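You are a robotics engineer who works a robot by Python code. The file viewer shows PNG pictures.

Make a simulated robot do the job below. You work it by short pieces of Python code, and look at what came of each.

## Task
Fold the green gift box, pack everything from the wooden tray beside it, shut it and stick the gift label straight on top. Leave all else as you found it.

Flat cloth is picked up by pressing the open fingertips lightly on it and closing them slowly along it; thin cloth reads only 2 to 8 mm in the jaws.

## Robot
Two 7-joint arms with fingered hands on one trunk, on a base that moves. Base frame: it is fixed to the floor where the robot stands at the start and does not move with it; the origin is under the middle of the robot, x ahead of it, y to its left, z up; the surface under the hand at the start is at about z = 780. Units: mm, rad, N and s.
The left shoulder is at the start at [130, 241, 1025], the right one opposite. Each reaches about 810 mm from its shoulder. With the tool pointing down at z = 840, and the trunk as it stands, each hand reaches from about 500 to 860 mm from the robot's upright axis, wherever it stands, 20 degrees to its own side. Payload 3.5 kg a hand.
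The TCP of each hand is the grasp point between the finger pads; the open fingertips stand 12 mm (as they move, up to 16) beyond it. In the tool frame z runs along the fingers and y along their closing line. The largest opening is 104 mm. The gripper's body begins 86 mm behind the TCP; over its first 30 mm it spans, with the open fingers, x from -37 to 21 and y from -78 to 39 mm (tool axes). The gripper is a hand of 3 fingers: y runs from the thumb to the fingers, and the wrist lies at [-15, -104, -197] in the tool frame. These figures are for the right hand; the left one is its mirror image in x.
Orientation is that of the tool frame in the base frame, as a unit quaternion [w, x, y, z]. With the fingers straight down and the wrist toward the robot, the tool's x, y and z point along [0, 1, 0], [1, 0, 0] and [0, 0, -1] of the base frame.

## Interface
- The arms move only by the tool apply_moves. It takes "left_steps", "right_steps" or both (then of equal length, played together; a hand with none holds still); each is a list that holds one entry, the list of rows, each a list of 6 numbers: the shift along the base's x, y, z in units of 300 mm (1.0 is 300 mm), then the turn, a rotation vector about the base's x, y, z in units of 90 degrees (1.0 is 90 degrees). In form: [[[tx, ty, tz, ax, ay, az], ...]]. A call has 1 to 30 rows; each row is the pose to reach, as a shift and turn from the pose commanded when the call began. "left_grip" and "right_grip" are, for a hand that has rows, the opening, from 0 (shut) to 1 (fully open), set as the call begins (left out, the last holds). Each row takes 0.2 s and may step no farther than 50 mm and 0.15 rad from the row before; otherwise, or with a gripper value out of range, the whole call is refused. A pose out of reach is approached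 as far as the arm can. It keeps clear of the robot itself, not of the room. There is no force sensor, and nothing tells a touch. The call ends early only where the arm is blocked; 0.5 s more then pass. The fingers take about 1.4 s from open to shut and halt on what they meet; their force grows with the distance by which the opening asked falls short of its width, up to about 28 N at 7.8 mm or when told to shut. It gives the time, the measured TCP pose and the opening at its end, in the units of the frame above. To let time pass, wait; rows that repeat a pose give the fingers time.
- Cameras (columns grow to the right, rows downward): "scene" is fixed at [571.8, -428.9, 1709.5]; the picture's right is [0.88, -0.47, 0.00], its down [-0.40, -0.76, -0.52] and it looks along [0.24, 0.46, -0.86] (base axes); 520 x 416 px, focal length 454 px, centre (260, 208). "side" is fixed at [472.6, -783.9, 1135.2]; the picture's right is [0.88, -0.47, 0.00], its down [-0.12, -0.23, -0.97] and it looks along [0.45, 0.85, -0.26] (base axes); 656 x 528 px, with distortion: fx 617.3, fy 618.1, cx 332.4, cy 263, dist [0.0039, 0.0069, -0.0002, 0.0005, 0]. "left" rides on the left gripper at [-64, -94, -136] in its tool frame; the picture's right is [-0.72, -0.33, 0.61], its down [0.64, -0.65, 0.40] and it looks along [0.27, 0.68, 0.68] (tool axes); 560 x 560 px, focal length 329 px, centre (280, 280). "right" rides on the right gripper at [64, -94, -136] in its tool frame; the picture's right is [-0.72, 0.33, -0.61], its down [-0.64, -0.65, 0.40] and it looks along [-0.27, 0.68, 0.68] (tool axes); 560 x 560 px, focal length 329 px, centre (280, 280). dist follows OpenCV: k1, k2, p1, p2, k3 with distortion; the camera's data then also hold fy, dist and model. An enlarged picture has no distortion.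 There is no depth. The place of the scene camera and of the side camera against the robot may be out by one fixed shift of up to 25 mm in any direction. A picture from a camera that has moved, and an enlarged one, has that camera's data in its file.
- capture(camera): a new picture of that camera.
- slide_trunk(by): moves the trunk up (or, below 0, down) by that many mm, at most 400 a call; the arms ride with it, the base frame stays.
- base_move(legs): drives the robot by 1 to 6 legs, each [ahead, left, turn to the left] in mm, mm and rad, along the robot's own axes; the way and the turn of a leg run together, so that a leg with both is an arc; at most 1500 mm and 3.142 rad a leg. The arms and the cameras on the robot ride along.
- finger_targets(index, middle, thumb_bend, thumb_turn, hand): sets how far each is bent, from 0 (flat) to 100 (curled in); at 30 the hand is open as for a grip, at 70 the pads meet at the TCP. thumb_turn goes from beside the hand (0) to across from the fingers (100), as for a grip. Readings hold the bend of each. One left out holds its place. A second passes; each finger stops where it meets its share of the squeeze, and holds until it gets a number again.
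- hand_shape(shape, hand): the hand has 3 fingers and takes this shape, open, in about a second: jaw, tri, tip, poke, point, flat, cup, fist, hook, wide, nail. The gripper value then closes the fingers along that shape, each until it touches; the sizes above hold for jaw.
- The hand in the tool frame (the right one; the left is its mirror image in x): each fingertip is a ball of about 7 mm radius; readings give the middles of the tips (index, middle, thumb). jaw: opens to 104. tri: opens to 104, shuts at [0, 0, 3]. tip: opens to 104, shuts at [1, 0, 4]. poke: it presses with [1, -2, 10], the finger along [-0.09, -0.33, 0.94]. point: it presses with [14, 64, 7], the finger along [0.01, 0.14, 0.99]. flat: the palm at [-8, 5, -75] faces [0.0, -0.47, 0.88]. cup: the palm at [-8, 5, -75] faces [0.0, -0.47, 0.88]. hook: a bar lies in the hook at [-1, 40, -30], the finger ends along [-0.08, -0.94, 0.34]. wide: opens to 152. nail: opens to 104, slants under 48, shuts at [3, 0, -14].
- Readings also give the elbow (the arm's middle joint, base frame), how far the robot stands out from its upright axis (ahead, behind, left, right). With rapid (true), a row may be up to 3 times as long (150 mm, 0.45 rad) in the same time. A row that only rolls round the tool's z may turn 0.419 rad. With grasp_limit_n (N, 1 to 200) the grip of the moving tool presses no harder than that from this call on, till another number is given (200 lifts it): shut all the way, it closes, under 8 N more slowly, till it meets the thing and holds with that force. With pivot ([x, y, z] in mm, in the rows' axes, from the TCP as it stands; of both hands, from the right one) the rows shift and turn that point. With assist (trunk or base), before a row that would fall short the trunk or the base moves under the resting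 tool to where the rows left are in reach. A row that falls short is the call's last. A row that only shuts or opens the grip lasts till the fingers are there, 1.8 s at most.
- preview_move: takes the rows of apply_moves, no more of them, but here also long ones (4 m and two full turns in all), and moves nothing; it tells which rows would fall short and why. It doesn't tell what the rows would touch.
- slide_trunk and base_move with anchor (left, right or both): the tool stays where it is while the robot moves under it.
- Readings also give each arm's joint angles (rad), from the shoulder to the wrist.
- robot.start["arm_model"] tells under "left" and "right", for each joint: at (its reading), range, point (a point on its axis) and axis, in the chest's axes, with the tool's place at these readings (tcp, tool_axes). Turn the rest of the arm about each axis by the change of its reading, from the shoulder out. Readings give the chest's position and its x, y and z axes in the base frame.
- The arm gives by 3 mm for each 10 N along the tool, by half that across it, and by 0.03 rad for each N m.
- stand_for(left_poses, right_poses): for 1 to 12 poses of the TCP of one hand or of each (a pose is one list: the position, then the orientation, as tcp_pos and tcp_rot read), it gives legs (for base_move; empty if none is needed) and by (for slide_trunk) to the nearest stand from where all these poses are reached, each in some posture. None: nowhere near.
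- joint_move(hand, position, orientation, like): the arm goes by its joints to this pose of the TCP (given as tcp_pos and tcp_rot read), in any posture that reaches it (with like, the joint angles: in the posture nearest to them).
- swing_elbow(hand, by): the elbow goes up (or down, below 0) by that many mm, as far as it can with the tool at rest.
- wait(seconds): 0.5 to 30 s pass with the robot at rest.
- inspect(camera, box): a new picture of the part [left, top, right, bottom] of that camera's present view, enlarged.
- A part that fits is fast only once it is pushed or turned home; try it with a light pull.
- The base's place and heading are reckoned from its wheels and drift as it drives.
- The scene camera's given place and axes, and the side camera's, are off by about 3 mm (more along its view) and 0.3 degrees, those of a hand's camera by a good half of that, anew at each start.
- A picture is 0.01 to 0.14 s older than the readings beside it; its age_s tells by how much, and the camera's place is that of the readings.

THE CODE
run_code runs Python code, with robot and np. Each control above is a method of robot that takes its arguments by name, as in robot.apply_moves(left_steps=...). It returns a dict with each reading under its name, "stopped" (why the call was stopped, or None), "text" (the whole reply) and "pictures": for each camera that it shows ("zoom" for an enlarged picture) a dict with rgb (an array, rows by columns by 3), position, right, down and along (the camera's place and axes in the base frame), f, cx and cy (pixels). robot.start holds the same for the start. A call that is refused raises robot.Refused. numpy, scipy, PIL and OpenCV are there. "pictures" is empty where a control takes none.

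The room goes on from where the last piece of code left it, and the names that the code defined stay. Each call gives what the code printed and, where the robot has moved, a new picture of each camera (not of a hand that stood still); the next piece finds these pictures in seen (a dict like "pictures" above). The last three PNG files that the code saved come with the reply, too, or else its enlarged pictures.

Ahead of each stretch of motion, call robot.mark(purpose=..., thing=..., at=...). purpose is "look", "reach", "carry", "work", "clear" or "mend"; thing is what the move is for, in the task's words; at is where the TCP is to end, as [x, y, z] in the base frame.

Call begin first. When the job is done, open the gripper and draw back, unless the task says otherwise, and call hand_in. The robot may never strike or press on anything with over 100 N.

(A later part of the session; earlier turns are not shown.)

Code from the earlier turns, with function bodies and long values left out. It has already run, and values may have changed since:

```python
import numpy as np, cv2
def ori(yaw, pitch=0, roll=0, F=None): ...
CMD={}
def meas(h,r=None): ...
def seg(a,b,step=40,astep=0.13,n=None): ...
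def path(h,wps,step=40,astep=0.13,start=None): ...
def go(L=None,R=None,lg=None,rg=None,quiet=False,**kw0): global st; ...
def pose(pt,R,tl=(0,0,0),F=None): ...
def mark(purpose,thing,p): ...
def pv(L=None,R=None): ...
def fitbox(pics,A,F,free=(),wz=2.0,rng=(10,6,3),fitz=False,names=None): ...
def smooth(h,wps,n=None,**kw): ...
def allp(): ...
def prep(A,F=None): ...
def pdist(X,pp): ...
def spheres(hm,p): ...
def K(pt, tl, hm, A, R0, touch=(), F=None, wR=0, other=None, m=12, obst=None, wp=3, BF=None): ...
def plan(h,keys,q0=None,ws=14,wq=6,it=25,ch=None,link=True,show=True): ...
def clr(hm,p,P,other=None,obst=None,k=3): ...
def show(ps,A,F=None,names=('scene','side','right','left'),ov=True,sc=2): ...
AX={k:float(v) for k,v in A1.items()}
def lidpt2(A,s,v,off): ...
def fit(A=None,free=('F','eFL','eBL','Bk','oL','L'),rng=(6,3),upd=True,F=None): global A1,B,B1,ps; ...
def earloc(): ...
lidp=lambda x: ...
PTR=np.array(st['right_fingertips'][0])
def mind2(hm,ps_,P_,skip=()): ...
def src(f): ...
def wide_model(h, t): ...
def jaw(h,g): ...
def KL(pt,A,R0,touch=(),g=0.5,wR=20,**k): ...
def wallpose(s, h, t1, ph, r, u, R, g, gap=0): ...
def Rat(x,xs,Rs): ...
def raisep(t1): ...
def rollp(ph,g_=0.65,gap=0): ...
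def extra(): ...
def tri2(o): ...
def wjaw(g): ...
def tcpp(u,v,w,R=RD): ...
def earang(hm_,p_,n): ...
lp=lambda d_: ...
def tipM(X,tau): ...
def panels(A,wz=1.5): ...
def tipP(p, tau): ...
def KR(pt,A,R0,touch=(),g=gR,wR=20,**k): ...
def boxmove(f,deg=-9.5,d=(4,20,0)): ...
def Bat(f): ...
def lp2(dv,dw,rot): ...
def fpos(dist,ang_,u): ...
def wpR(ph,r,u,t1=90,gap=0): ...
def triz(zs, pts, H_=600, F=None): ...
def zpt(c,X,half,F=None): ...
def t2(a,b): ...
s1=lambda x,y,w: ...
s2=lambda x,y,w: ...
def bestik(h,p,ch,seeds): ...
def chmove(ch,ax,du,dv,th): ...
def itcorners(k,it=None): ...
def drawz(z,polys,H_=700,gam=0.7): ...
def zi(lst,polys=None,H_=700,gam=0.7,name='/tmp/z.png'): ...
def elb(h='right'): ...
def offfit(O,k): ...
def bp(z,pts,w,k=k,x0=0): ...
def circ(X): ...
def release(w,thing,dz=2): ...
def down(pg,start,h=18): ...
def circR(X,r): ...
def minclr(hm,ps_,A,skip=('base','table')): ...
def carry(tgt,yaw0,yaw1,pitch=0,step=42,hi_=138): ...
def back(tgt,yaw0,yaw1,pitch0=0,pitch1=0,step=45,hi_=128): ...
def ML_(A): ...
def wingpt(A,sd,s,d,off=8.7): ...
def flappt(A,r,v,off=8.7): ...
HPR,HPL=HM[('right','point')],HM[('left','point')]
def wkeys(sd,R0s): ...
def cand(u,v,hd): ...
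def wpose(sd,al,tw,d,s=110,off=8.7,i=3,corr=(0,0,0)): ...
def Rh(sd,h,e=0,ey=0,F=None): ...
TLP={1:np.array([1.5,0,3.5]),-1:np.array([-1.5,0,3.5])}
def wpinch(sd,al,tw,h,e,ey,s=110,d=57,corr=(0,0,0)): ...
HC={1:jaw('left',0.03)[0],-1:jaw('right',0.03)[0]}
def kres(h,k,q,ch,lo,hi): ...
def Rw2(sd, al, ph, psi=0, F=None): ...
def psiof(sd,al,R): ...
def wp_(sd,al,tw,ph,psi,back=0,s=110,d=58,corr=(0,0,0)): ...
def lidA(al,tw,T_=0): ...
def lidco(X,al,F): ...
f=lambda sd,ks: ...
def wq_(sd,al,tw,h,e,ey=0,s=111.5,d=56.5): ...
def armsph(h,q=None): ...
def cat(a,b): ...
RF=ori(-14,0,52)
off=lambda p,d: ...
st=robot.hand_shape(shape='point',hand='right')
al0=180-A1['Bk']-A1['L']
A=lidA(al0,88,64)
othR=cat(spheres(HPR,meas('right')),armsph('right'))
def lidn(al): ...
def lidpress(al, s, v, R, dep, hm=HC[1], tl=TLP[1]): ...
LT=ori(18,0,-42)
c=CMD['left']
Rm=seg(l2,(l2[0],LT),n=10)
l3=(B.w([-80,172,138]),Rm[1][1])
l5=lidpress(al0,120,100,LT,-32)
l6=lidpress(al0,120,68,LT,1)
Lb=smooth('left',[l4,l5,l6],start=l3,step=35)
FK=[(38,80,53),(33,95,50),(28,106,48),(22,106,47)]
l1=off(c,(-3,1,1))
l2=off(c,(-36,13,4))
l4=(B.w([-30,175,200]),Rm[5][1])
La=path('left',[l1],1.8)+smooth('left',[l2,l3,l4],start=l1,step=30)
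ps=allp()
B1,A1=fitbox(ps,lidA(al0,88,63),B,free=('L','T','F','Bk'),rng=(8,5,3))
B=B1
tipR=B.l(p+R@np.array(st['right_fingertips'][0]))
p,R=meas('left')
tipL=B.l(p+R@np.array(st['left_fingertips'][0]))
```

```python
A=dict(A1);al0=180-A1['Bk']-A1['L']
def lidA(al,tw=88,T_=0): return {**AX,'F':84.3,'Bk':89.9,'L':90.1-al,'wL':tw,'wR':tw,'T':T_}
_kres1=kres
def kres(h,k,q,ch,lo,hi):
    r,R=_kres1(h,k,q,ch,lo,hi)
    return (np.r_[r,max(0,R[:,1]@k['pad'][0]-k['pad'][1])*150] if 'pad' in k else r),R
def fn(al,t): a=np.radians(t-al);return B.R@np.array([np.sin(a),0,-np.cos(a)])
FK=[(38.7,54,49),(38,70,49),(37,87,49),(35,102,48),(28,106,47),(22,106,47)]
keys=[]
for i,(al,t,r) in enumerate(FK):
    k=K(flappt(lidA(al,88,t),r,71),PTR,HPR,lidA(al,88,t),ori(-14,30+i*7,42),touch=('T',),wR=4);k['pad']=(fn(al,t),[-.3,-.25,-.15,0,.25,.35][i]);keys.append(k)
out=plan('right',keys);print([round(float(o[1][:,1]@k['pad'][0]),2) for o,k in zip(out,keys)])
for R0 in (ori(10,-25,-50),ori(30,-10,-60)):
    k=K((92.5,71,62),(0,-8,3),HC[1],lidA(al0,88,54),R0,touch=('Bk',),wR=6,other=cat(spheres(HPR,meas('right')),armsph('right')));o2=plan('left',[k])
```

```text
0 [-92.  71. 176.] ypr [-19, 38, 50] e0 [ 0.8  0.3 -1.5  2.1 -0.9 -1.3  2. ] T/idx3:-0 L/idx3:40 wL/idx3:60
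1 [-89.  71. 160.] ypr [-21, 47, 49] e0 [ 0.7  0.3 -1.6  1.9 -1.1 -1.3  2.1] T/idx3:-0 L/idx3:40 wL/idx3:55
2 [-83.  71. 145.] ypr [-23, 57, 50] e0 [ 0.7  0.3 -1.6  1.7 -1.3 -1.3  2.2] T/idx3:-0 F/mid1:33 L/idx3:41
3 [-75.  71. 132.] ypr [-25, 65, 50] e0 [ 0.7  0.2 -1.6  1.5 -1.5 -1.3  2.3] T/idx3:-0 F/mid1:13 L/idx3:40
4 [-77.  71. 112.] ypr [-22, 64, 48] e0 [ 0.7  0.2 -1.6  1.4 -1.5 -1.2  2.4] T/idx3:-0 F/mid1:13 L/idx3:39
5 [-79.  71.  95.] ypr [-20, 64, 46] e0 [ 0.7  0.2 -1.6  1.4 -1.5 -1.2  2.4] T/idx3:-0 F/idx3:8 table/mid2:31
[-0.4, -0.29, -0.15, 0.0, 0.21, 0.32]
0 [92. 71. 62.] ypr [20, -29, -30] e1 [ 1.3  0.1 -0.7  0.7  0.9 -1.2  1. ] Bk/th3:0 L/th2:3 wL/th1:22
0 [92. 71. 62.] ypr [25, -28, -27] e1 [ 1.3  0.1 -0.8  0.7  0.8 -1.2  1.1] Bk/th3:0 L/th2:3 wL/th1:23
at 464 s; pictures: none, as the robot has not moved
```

```python
print(PTR,np.round(B.l(CMD['right'][0]+CMD['right'][1]@PTR),1))
A=lidA(al0,88,55);LBk=ori(22,-28,-30);TH=(0,-8,3)
b3=pose((92.3,71,68),LBk,TH);b2=pose((103,74,80),LBk,TH);b1=pose((95,105,140),seg(CMD['left'],b3,n=5)[3][1],TH)
L_=smooth('left',[b1,b2,b3],step=32)
t0=CMD['right'][0]+CMD['right'][1]@PTR;a=np.radians(55-al0);fd=B.R@np.array([-np.cos(a),0,-np.sin(a)])
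RP0=ori(-19,36,48);Rs=seg(CMD['right'],(t0,RP0),n=7)
R_=[(t0+(fd*4.6+fn(al0,55)*0.8)*(i+1)/7-x[1]@PTR,x[1]) for i,x in enumerate(Rs)]
oR=spheres(HPR,R_[-1])
for i,p in enumerate(L_): print(i,np.round(B.l(p[0])),clr(jaw('left',0.3 if i<2 else 0)[0],p,prep(A),other=oR))
print([clr(HPR,p,prep(A),k=1) for p in R_]);
C_,r_,n_=HPR;X=spheres(HPR,R_[-1])[0];pT=[p for p in prep(A) if p[0]=='T'][0];d=pdist(X,pT)-r_
print({n:round(min(d[i] for i in range(len(d)) if n_[i]==n),1) for n in set(n_) if n[:2] in('th','mi','id')})
print(pv(L_,R_))
```

```text
[14.2 62.6 -0.3] [-88.9  73.2 176.1]
0 [-19. 168. 193.] L/th3:24 wL/th3:25 T/th3:29
1 [  6. 156. 182.] L/th3:18 wL/th3:19 T/th3:31
2 [ 31. 144. 171.] L/th3:29 wL/th3:30 T/th2:59
3 [ 57. 131. 160.] L/th3:32 wL/th3:32 oL/mid3:58
4 [ 82. 119. 148.] L/mid3:36 wL/mid3:36 oL/mid3:46
5 [101. 106. 131.] L/mid3:33 wL/mid3:33 Bk/mid3:34
6 [107.  92. 105.] Bk/mid3:18 L/mid3:18 wL/mid3:24
7 [106.  79.  77.] Bk/th3:8 L/th3:8 wL/th2:29
8 [99. 75. 67.] Bk/th3:1 L/th2:3 wL/th2:24
['T/idx3:-0', 'T/idx3:-0', 'T/idx3:-0', 'T/idx3:-1', 'T/idx3:-1', 'T/idx3:-1', 'T/idx3:-1']
{'mid1': np.float64(20.2), 'idx3': np.float64(-0.9), 'mid2': np.float64(20.7), 'mid3': np.float64(51.1), 'idx1': np.float64(20.9), 'th2': np.float64(33.4), 'th1': np.float64(64.7), 'idx2': np.float64(8.1), 'th3': np.float64(15.2)}
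ok
at 464 s; pictures: scene, side
```

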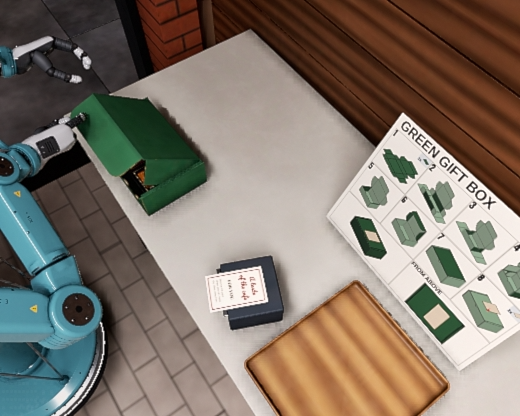

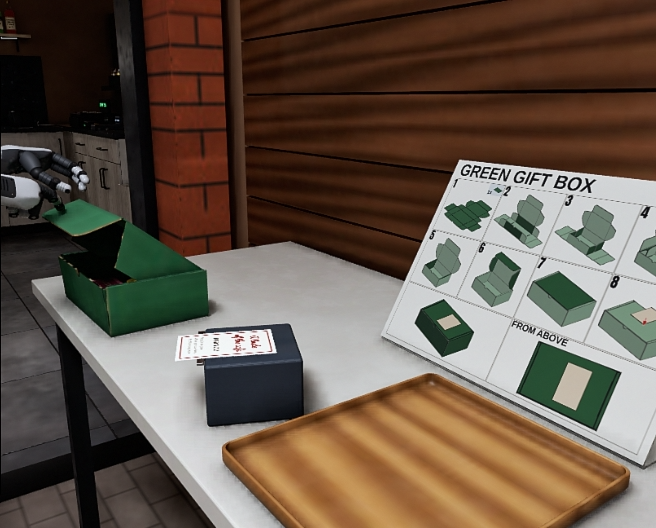

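```python
mark('reach','back wall of the gift box',b3)
go(L_,R_,lg=0)
ps=allp();B1,A1=fitbox(ps,lidA(al0,88,55),B,free=('L','T','F','Bk'),rng=(8,5,3));show(ps,A1,B1)
def fstate():
    al=180-A1['Bk']-A1['L'];p,R=meas('right');x=B1.l(p+R@np.array(st['right_fingertips'][0]));c=flappt(A1,0,x[1],0);a=np.radians(A1['T']-al);d=x-c
    print('al %.1f T %.1f r %.1f off %.1f'%(al,A1['T'],d@[-np.cos(a),0,-np.sin(a)],d@[-np.sin(a),0,np.cos(a)]),'fing',np.round(x,1),'flap tip',np.round(flappt(A1,74,0,1.5),1))
    p,R=meas('left');print('left thumb',np.round(B1.l(p+R@np.array(st['left_fingertips'][2])),1))
fstate()
```

```text
["left joints allow a turn about the tool's z of: [1.047, -0.349]", "right joints allow a turn about the tool's z of: [1.222, -6.109]"]
l tcp [98.4 76.4 66.7] meas-cmd [-1.   0.9  0.2] rot [ 0.2 -0.1 -0.1] open 0.0 q [1.24, 0.13, -0.73, 0.78, 0.84, -1.23, 1.05]
   tips [[103.4, 70.3, 66.0], [91.4, 84.1, 59.7], [96.1, 78.0, 65.3]] [71.0, 72.0, 72.0, 100.0]
r tcp [-140.7   77.4  128.3] meas-cmd [-2.7 -1.5 -0.3] rot [-0.  -0.3  0.2] open 96.1 q [0.76, 0.31, -1.51, 2.08, -0.82, -1.33, 2.0]
   tips [[-96.4, 71.1, 175.2], [-179.2, 38.5, 148.6], [-136.8, 67.4, 171.4]] [29.0, 100.0, 99.0, 87.0]
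n [244, 59, 364, 506] med 0.75 in T [-94.8  38.5  -0. ] 1.9 {'L': np.float64(52.8), 'T': np.float64(48.6), 'F': np.float64(84.8), 'Bk': np.float64(89.4)}
al 37.8 T 48.6 r 52.9 off 6.6 fing [-96.   71.4 175.2] flap tip [-115.8    0.   166.2]
left thumb [96.6 78.3 65.3]
at 467 s; pictures: scene, right, left, side, fixed.png, hands.png
```

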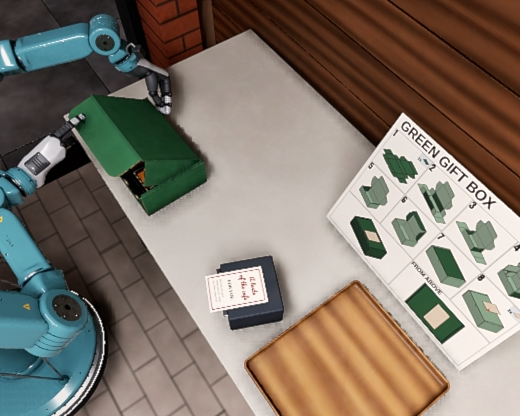

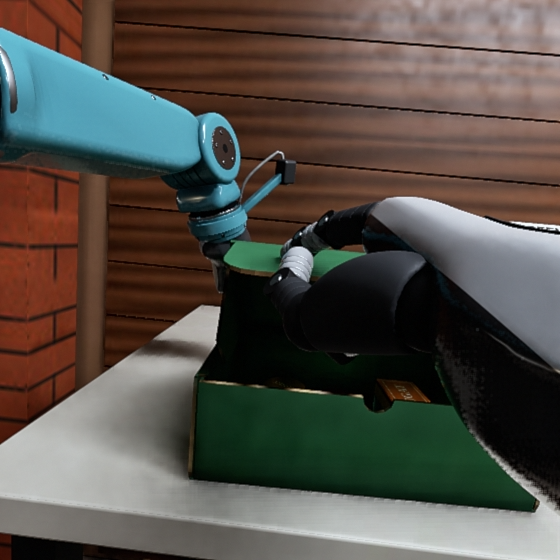

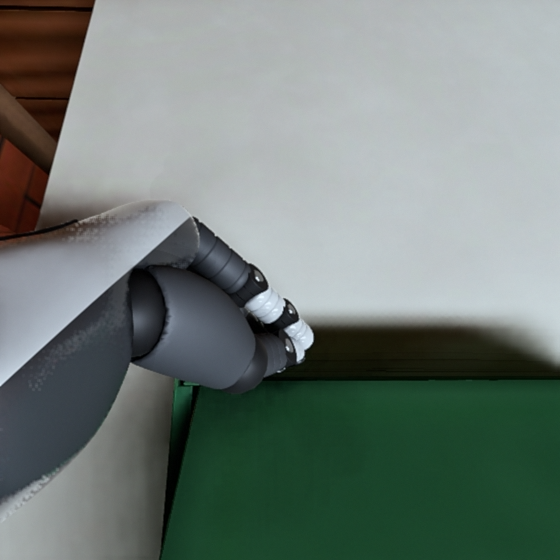

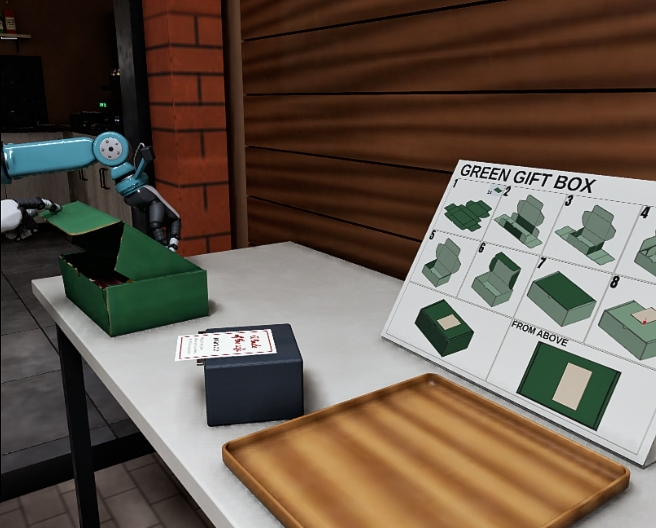

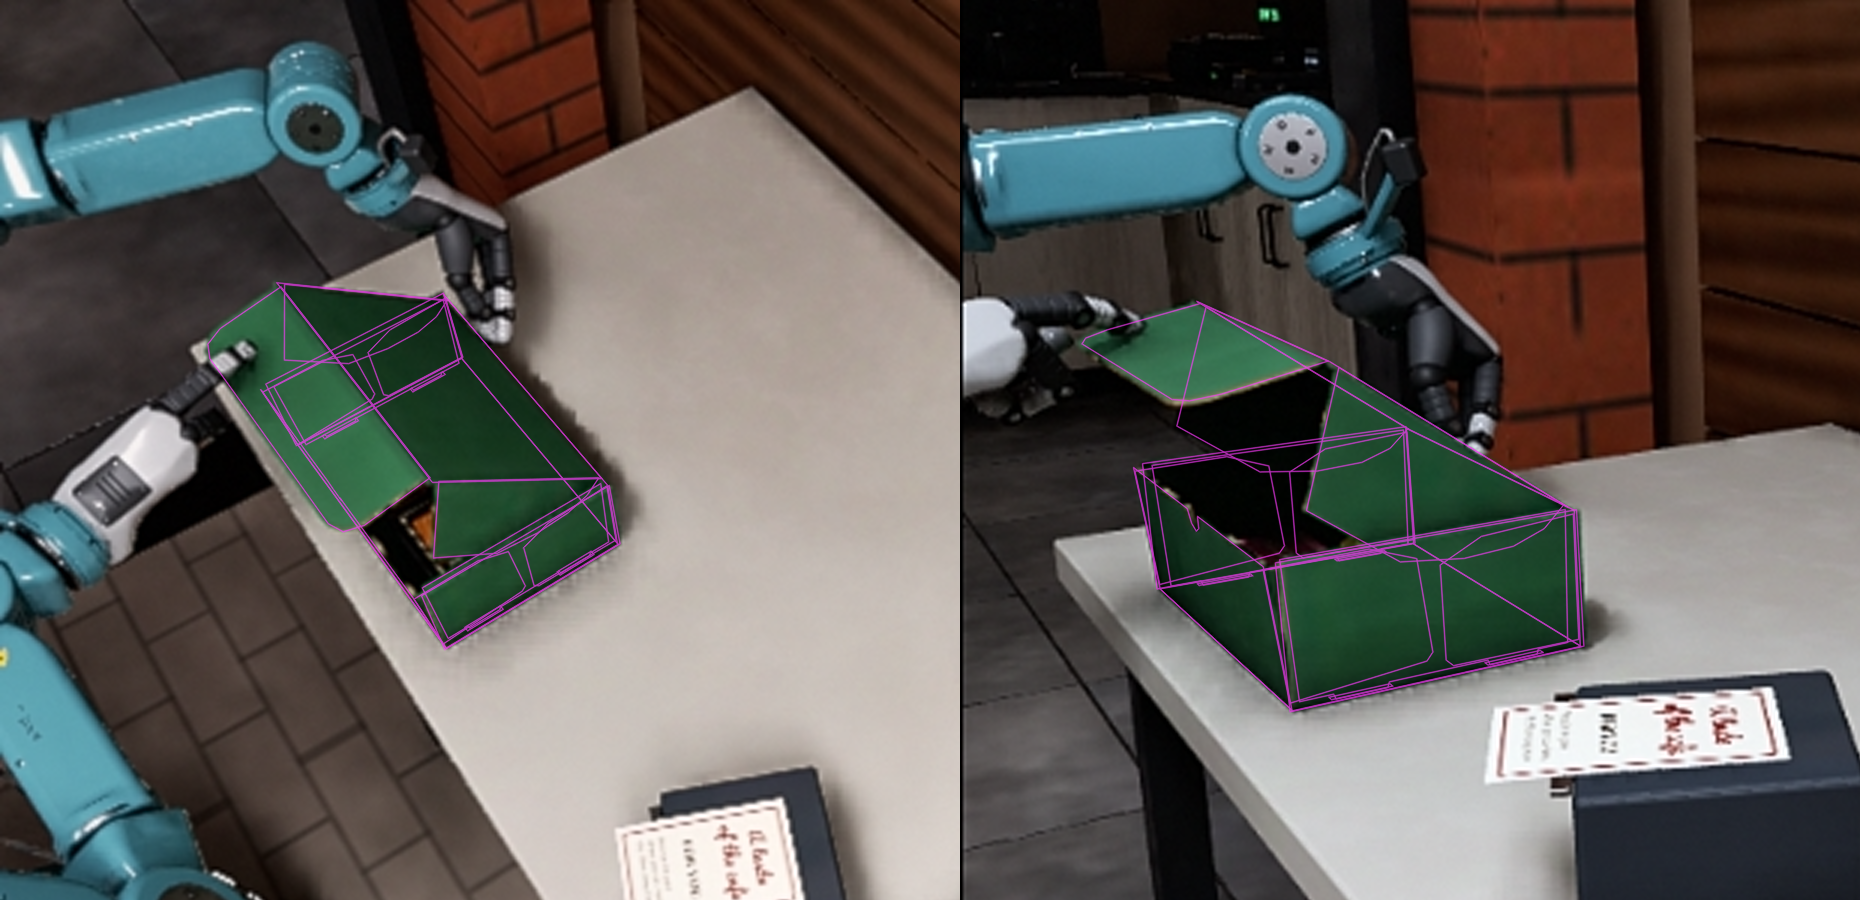

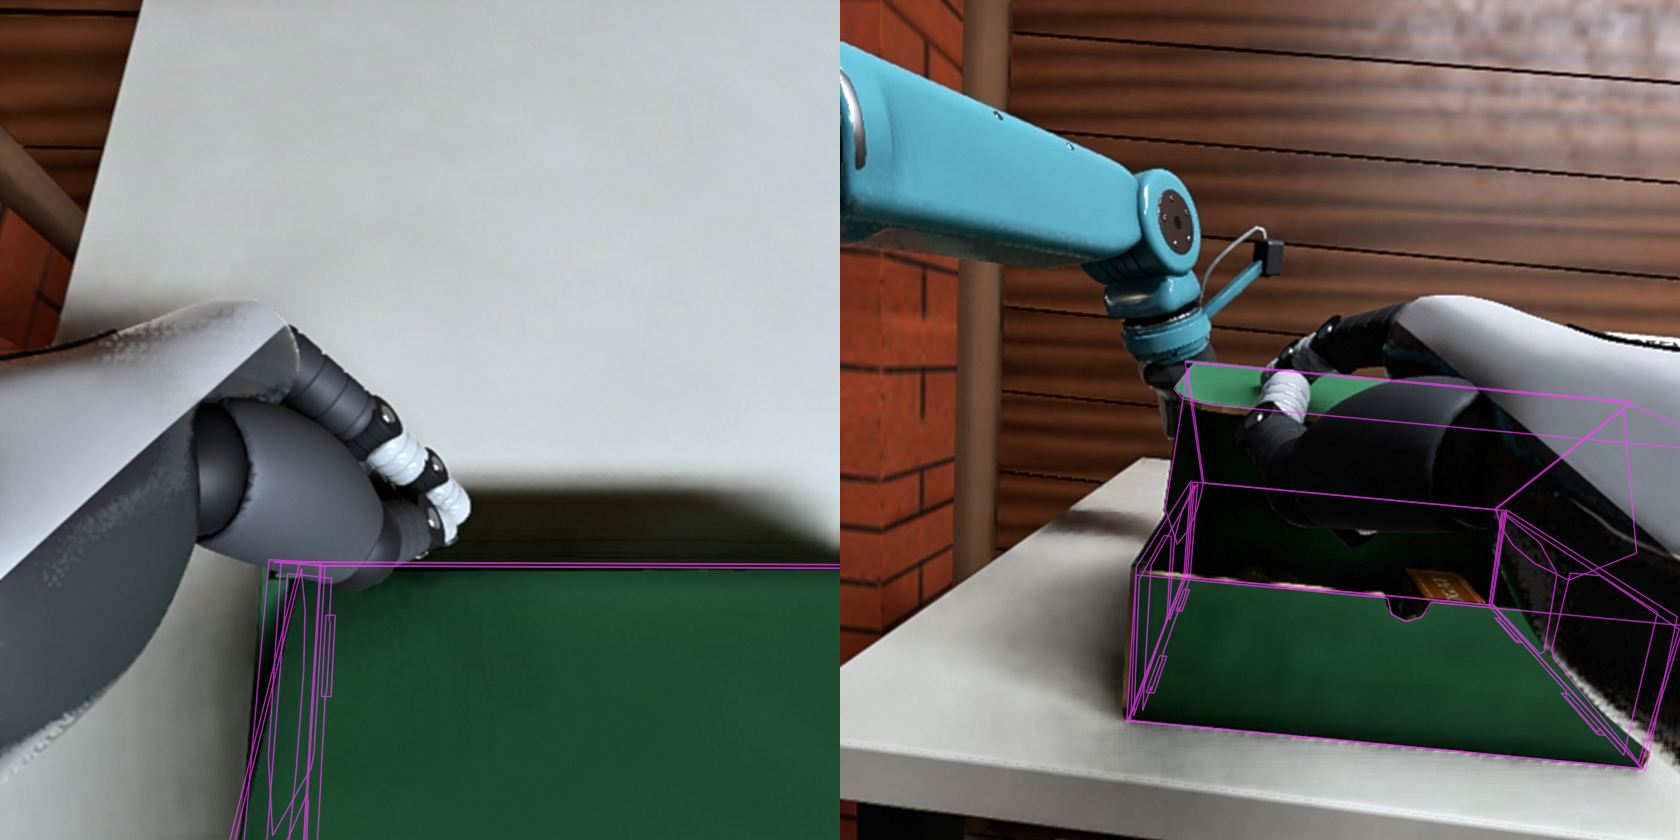

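```python
B=B1
def lidA(al,tw=88,T_=0): return {**AX,'F':84.6,'Bk':89.6,'L':90.4-al,'wL':tw,'wR':tw,'T':T_}
def fp(al,t,r,R,du=2.2,v=72.8,o=7): return pose(flappt(lidA(al,88,t),r,v,o)+np.array([du,0,0]),R,PTR)
print(np.round(B.l(CMD['right'][0]+CMD['right'][1]@PTR),1),np.round(B.l(fp(37.8,48.6,53,RP0)[0]+RP0@PTR),1))
R_=[fp(38.3,54,52.7,ori(-19,39,48)),fp(38.6,60,52.4,ori(-20,42,48)),fp(38.8,66,52,ori(-20,45,48)),fp(38.8,72,51.7,ori(-21,48,48)),fp(38.6,78,51.4,ori(-21,51,48))]
L_=[off(CMD['left'],(-1.5,0,0)),off(CMD['left'],(-2.5,0,0))]
print(pv(L_,R_))
mark('work','tuck flap of the gift box',R_[-1])
go(L_,R_)
ps=allp();B1,A1=fitbox(ps,lidA(38,88,72),B,free=('L','T','F','Bk'),rng=(12,7,3));show(ps,A1,B1);fstate()
```

```text
[-92.7  73.5 174.1] [-94.4  72.8 175.6]
ok
["left joints allow a turn about the tool's z of: [1.047, -0.349]", "right joints allow a turn about the tool's z of: [1.396, -5.934]"]
l tcp [97.3 77.  67. ] meas-cmd [-0.1  1.2  0.5] rot [ 0.1 -0.2 -0.1] open 0.0 q [1.24, 0.14, -0.73, 0.81, 0.83, -1.23, 1.06]
   tips [[102.8, 70.2, 66.0], [91.2, 83.3, 60.2], [94.7, 76.0, 67.1]] [70.0, 72.0, 72.0, 100.0]
r tcp [-117.4   73.9   99.9] meas-cmd [-1.4 -1.4  2.2] rot [ 0.  -0.9  0.3] open 0.0 q [0.76, 0.29, -1.61, 1.82, -1.16, -1.29, 2.15]
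   tips [[-86.4, 72.0, 156.0], [-161.5, 37.8, 112.8], [-124.9, 67.7, 143.2]] [28.0, 100.0, 99.0, 87.0]
n [162, 45, 357, 533] med 0.93 in T [-92.7  38.   -0. ] 1.43 {'L': np.float64(55.5), 'T': np.float64(64.1), 'F': np.float64(84.9), 'Bk': np.float64(89.0)}
al 35.5 T 64.1 r 46.2 off 5.1 fing [-89.1  71.9 156. ] flap tip [-111.8    0.   139.5]
left thumb [92.  77.3 67.1]
at 468 s; pictures: scene, right, side, fixed.png, hands.png
```

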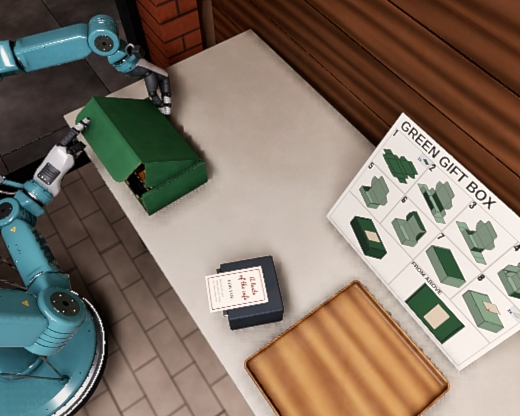

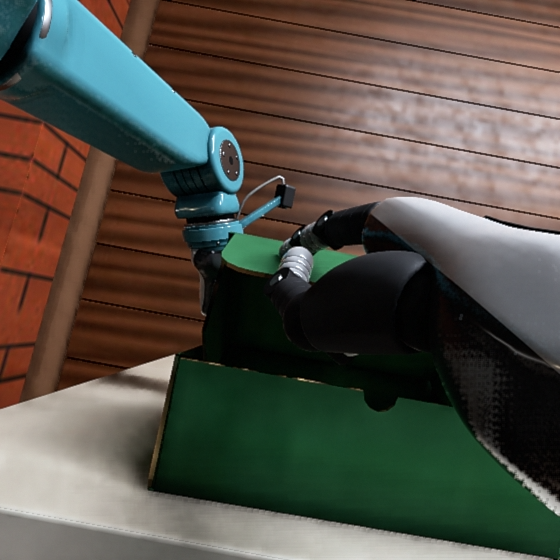

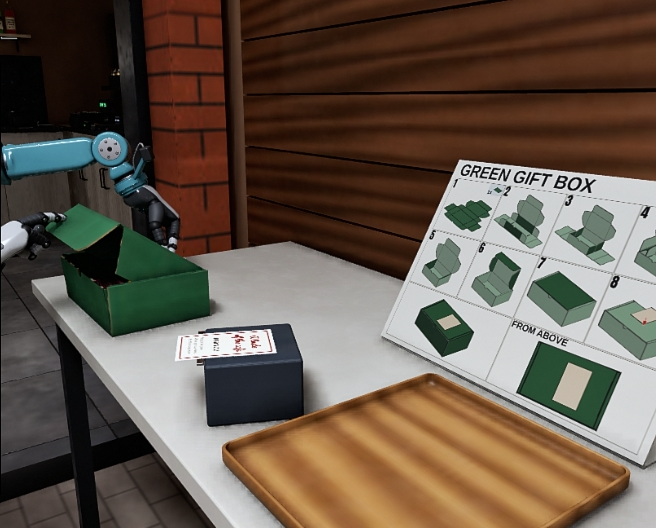

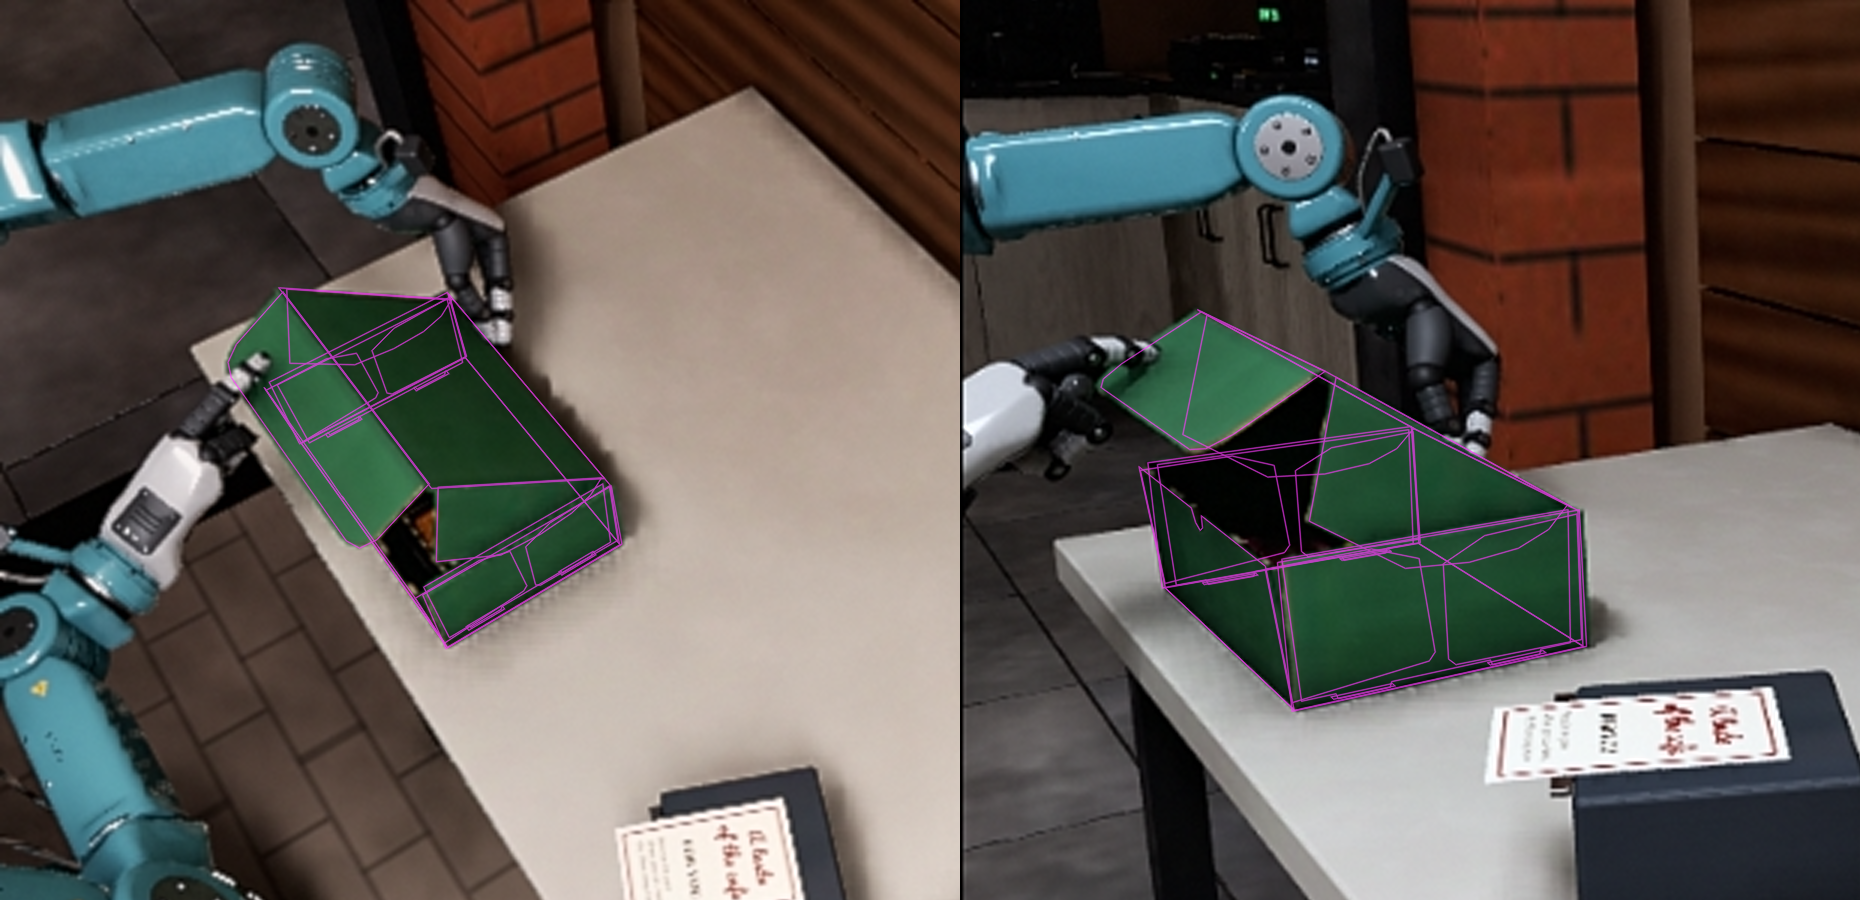

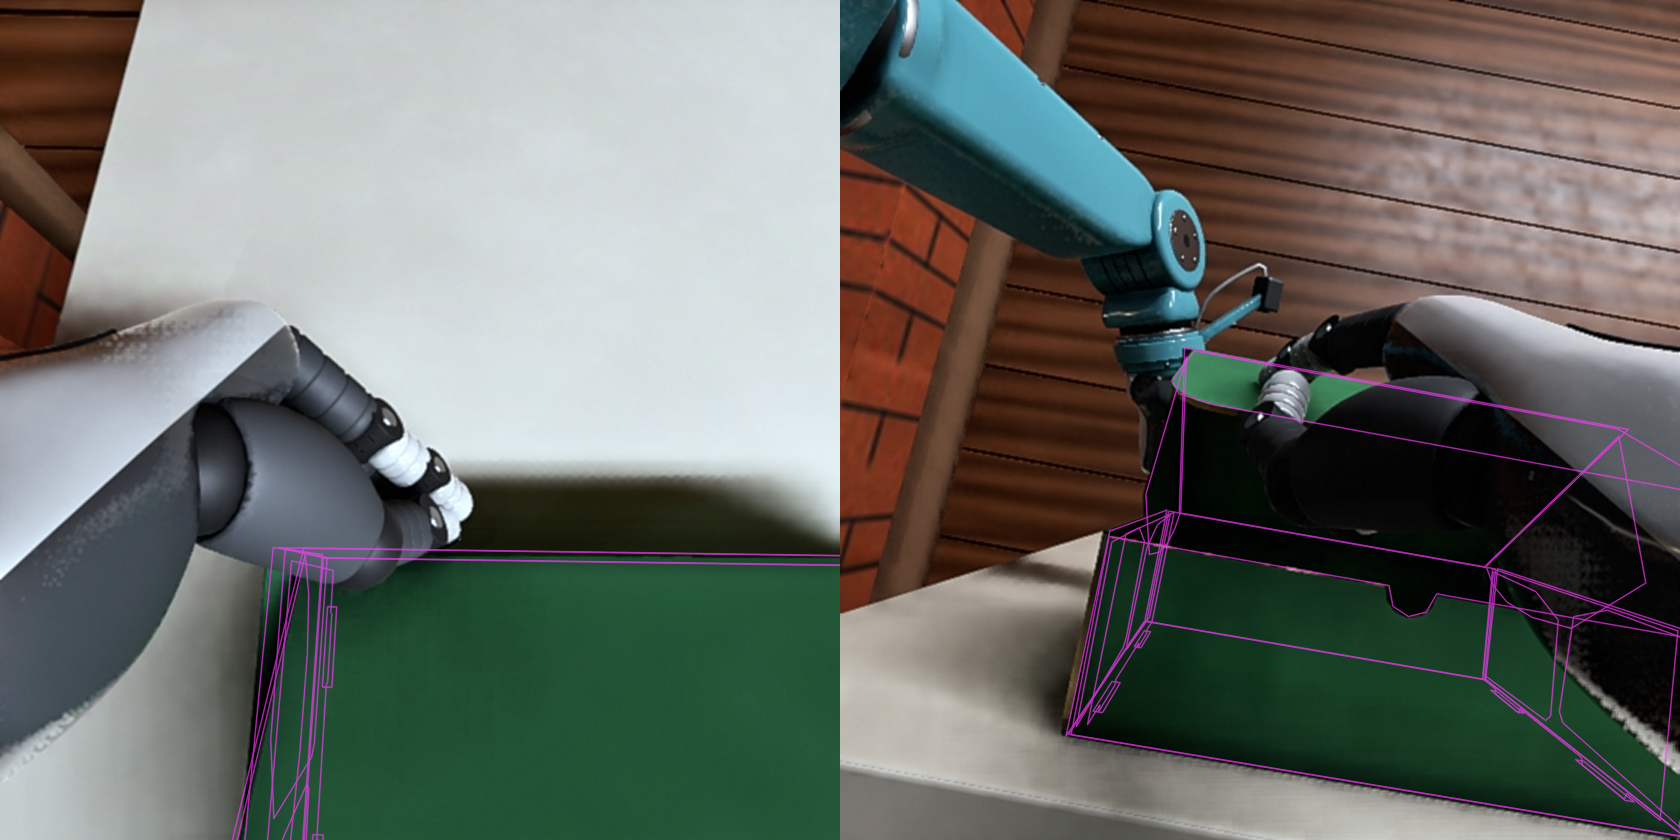

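```python
B=B1
def lidA(al,tw=88,T_=0): return {**AX,'F':84.8,'Bk':89.3,'L':90.7-al,'wL':tw,'wR':tw,'T':T_}
def frel(cur,lst):
    t0=CMD['right'][0]+CMD['right'][1]@PTR;g=lambda k:B.w(flappt(lidA(k[0],88,k[1]),k[2],0,7));out=[]
    for k,R,ex in lst: t=t0+g(k)-g(cur)+fn(k[0],k[1])*ex;out.append((t-R@PTR,R))
    return out
R_=frel((35.5,66,46),[((36,72,45.7),ori(-21,53,48),0.5),((36.3,78,45.4),ori(-22,55,48),1),((36.3,84,45.1),ori(-22,57,48),1.3),((36,90,44.8),ori(-23,60,49),1.5)])
for p,t in zip(R_,(72,78,84,90)): print(np.round(B.l(p[0]+p[1]@PTR),1),clr(HPR,p,prep(lidA(36,88,t))))
print(pv(None,R_))
mark('work','tuck flap of the gift box',R_[-1])
go(None,R_)
ps=allp();B1,A1=fitbox(ps,lidA(35.5,88,86),B,free=('L','T','F','Bk'),rng=(12,7,3));show(ps,A1,B1);fstate()
```

```text
[-83.3  72.7 150. ] T/idx3:-7 L/idx3:36 F/mid1:40
[-79.9  72.7 146.6] T/idx3:-7 F/mid1:34 L/idx3:35
[-76.6  72.7 142.8] T/idx3:-7 F/mid1:28 L/idx3:35
[-73.3  72.7 138.6] T/idx3:-8 F/mid1:20 L/idx3:37
ok
["right joints allow a turn about the tool's z of: [1.571, -5.76]"]
l tcp [95.9 76.  67.3] meas-cmd [ 1.3 -1.1  0.8] rot [ 0.2 -0.3 -0.1] open 0.0 q [1.24, 0.14, -0.73, 0.81, 0.83, -1.23, 1.06]
   tips [[98.3, 69.9, 67.2], [89.8, 82.5, 58.8], [94.9, 77.5, 66.0]] [71.0, 71.0, 74.0, 100.0]
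r tcp [-99.1  73.6  79.8] meas-cmd [-2.2  0.8  0.9] rot [-0.1 -0.8  0.2] open 0.0 q [0.77, 0.24, -1.64, 1.59, -1.33, -1.3, 2.29]
   tips [[-75.6, 73.3, 140.2], [-145.4, 39.1, 87.8], [-113.0, 69.9, 121.8]] [28.0, 100.0, 99.0, 87.0]
n [131, 81, 461, 532] med 0.98 in T [-90.8  38.2  -0. ] 1.66 {'L': np.float64(53.7), 'T': np.float64(91.0), 'F': np.float64(83.7), 'Bk': np.float64(91.0)}
al 35.3 T 91.0 r 42.8 off 4.5 fing [-77.2  73.4 140.2] flap tip [-92.3   0.  112.6]
left thumb [93.3 77.  66. ]
at 472 s; pictures: scene, right, side, fixed.png, hands.png
```

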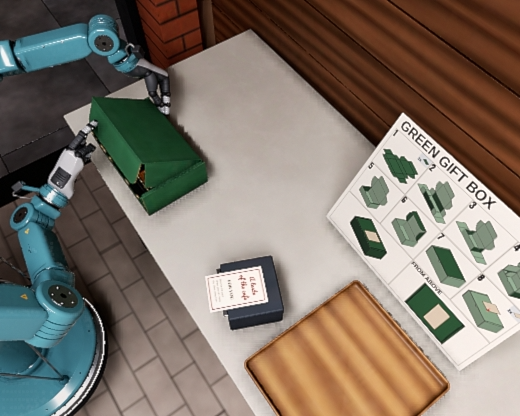

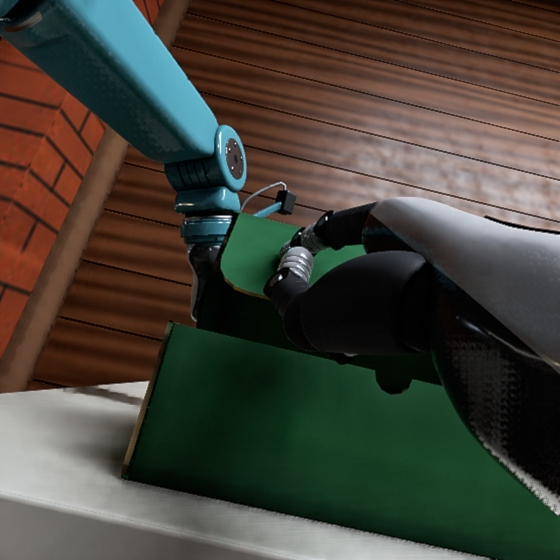

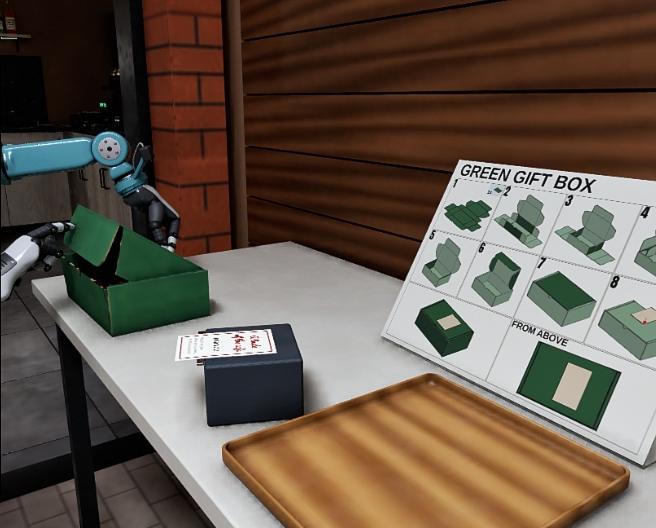

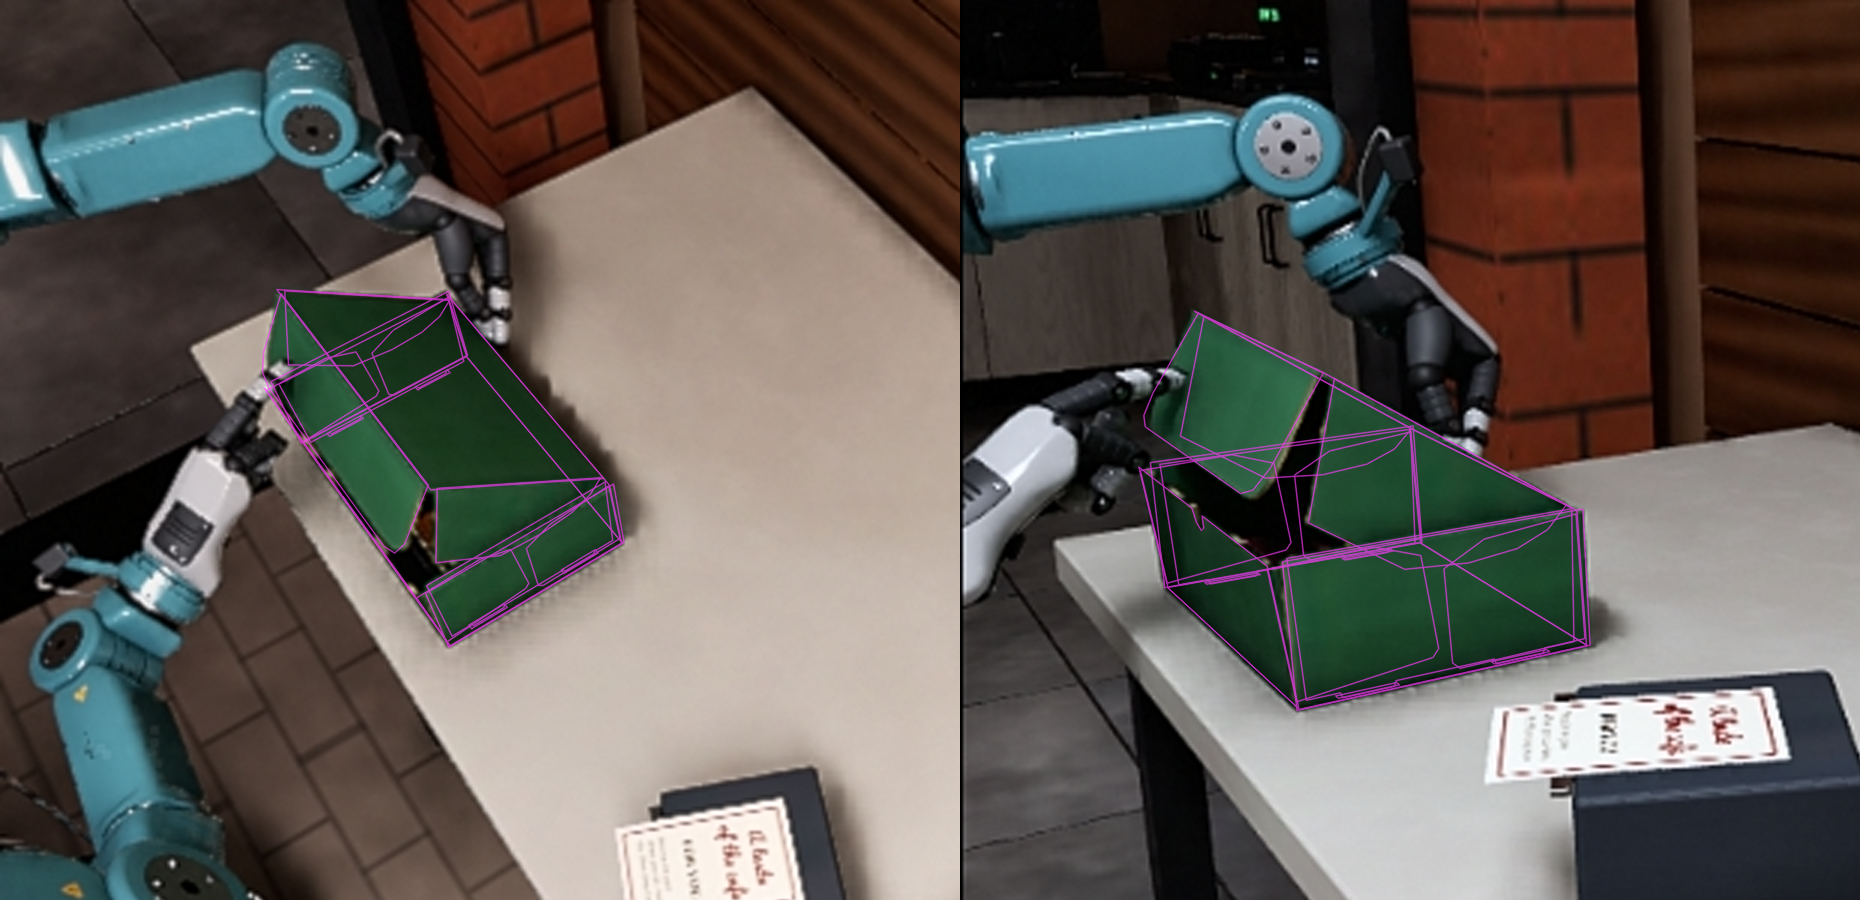

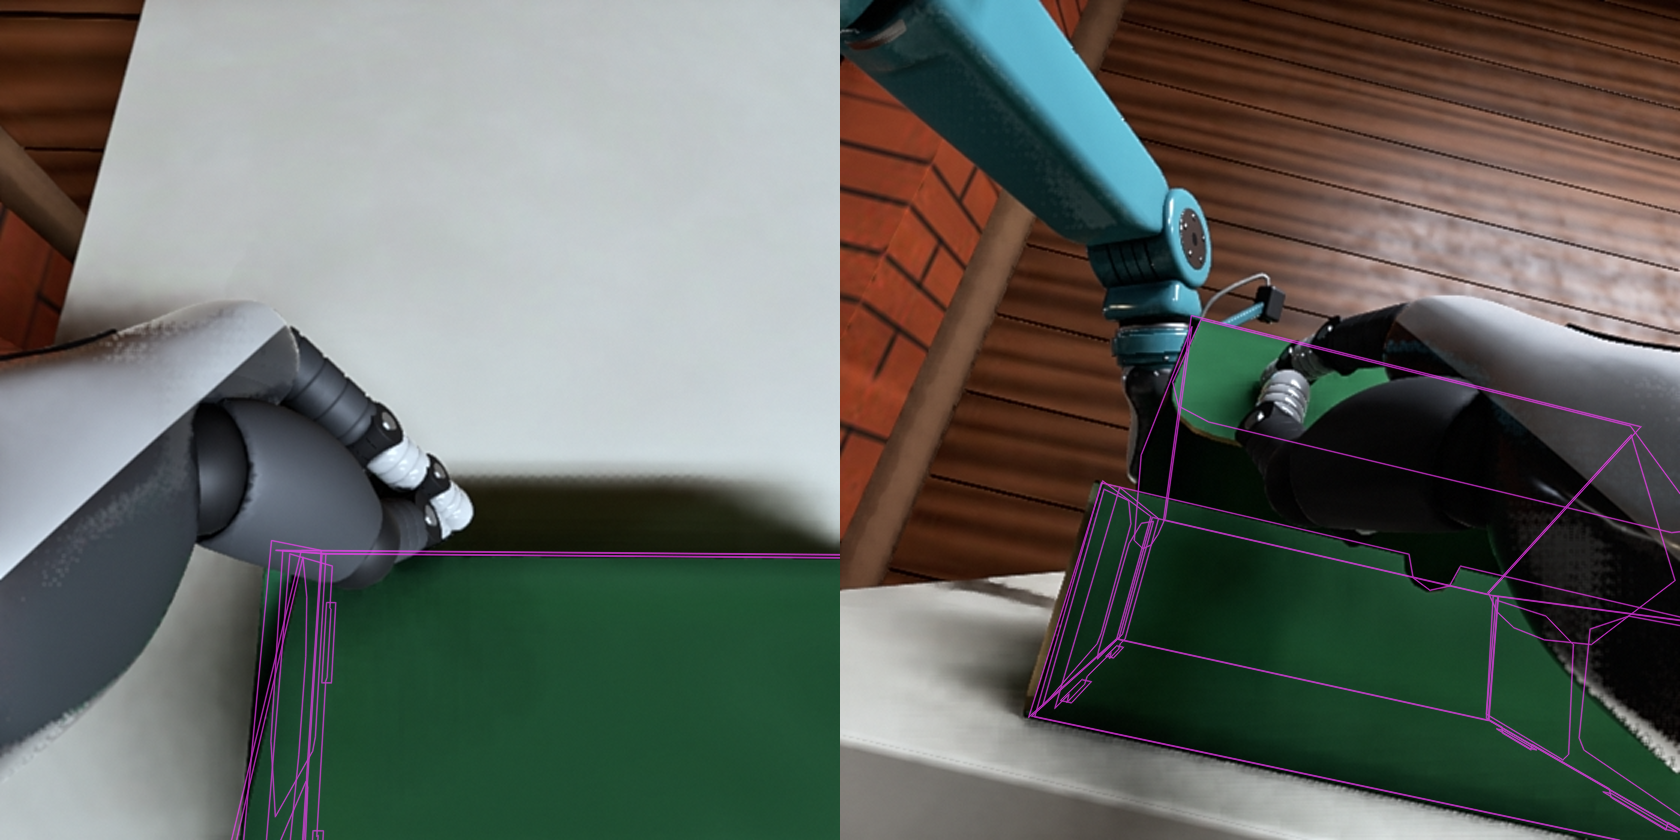

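```python
B=B1
def lidA(al,tw=88,T_=0): return {**AX,'F':84.8,'Bk':90.7,'L':89.3-al,'wL':tw,'wR':tw,'T':T_}
lst=[((34.5,95,42.5),ori(-23,60,49),0.3),((33,99,42.2),ori(-22,60,49),0.5),((31.3,102,42),ori(-22,60,48),0.7),((29.5,103.5,41.8),ori(-21,60,48),0.8)]
R_=frel((35.3,91.5,42.8),lst)
for p,k in zip(R_,lst): print(np.round(B.l(p[0]+p[1]@PTR),1),np.round(flappt(lidA(k[0][0],88,k[0][1]),74,0,1.5),1),clr(HPR,p,prep(lidA(k[0][0],88,k[0][1]))))
print(pv(None,R_))
mark('work','tuck flap of the gift box',R_[-1])
go(None,R_)
ps=allp();B1,A1=fitbox(ps,lidA(30,88,102),B,free=('L','T','F','Bk'),rng=(10,6,3));show(ps,A1,B1);fstate()
zs=zi([zpt('side',(-82,-105,90),32),zpt('scene',(-82,-40,90),45),zpt('right',(-82,100,90),70)],polys=[],H_=700,gam=0.6)
```

```text
[-73.3  72.8 134.8] [-87.8   0.  107.6] T/idx3:-7 F/mid1:17 L/idx3:34
[-71.9  72.8 129.1] [-83.9   0.  100.8] T/idx3:-7 F/mid1:13 L/idx3:34
[-71.2  72.8 123.5] [-80.8   0.   94.5] T/idx3:-7 F/mid1:11 L/idx3:34
[-71.3  72.8 118.3] [-79.3   0.   88.8] T/idx3:-7 F/mid1:10 L/idx3:34
ok
["right joints allow a turn about the tool's z of: [1.745, -5.76]"]
l tcp [94.3 75.6 67.3] meas-cmd [ 1.3 -1.   0.8] rot [ 0.2 -0.3 -0.1] open 0.0 q [1.24, 0.14, -0.73, 0.81, 0.83, -1.23, 1.06]
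   tips [[95.6, 68.5, 67.8], [88.2, 82.1, 58.8], [93.3, 77.1, 66.0]] [71.0, 71.0, 74.0, 100.0]
r tcp [-96.4  71.3  58.8] meas-cmd [-1.2 -0.8  0.1] rot [-0.1 -0.8  0.1] open 96.0 q [0.76, 0.24, -1.65, 1.51, -1.36, -1.27, 2.36]
   tips [[-72.3, 71.7, 116.9], [-142.1, 35.9, 67.3], [-110.1, 67.7, 100.9]] [30.0, 100.0, 99.0, 87.0]
n [144, 69, 396, 524] med 0.72 in T [-91.2  37.4  -0. ] 1.52 {'L': np.float64(56.0), 'T': np.float64(108.8), 'F': np.float64(83.7), 'Bk': np.float64(90.6)}
al 33.4 T 108.8 r 55.3 off 6.7 fing [-72.1  72.4 116.9] flap tip [-71.8   0.   97.6]
left thumb [93.5 78.2 66. ]
at 482 s; pictures: scene, right, side, fixed.png, hands.png
```

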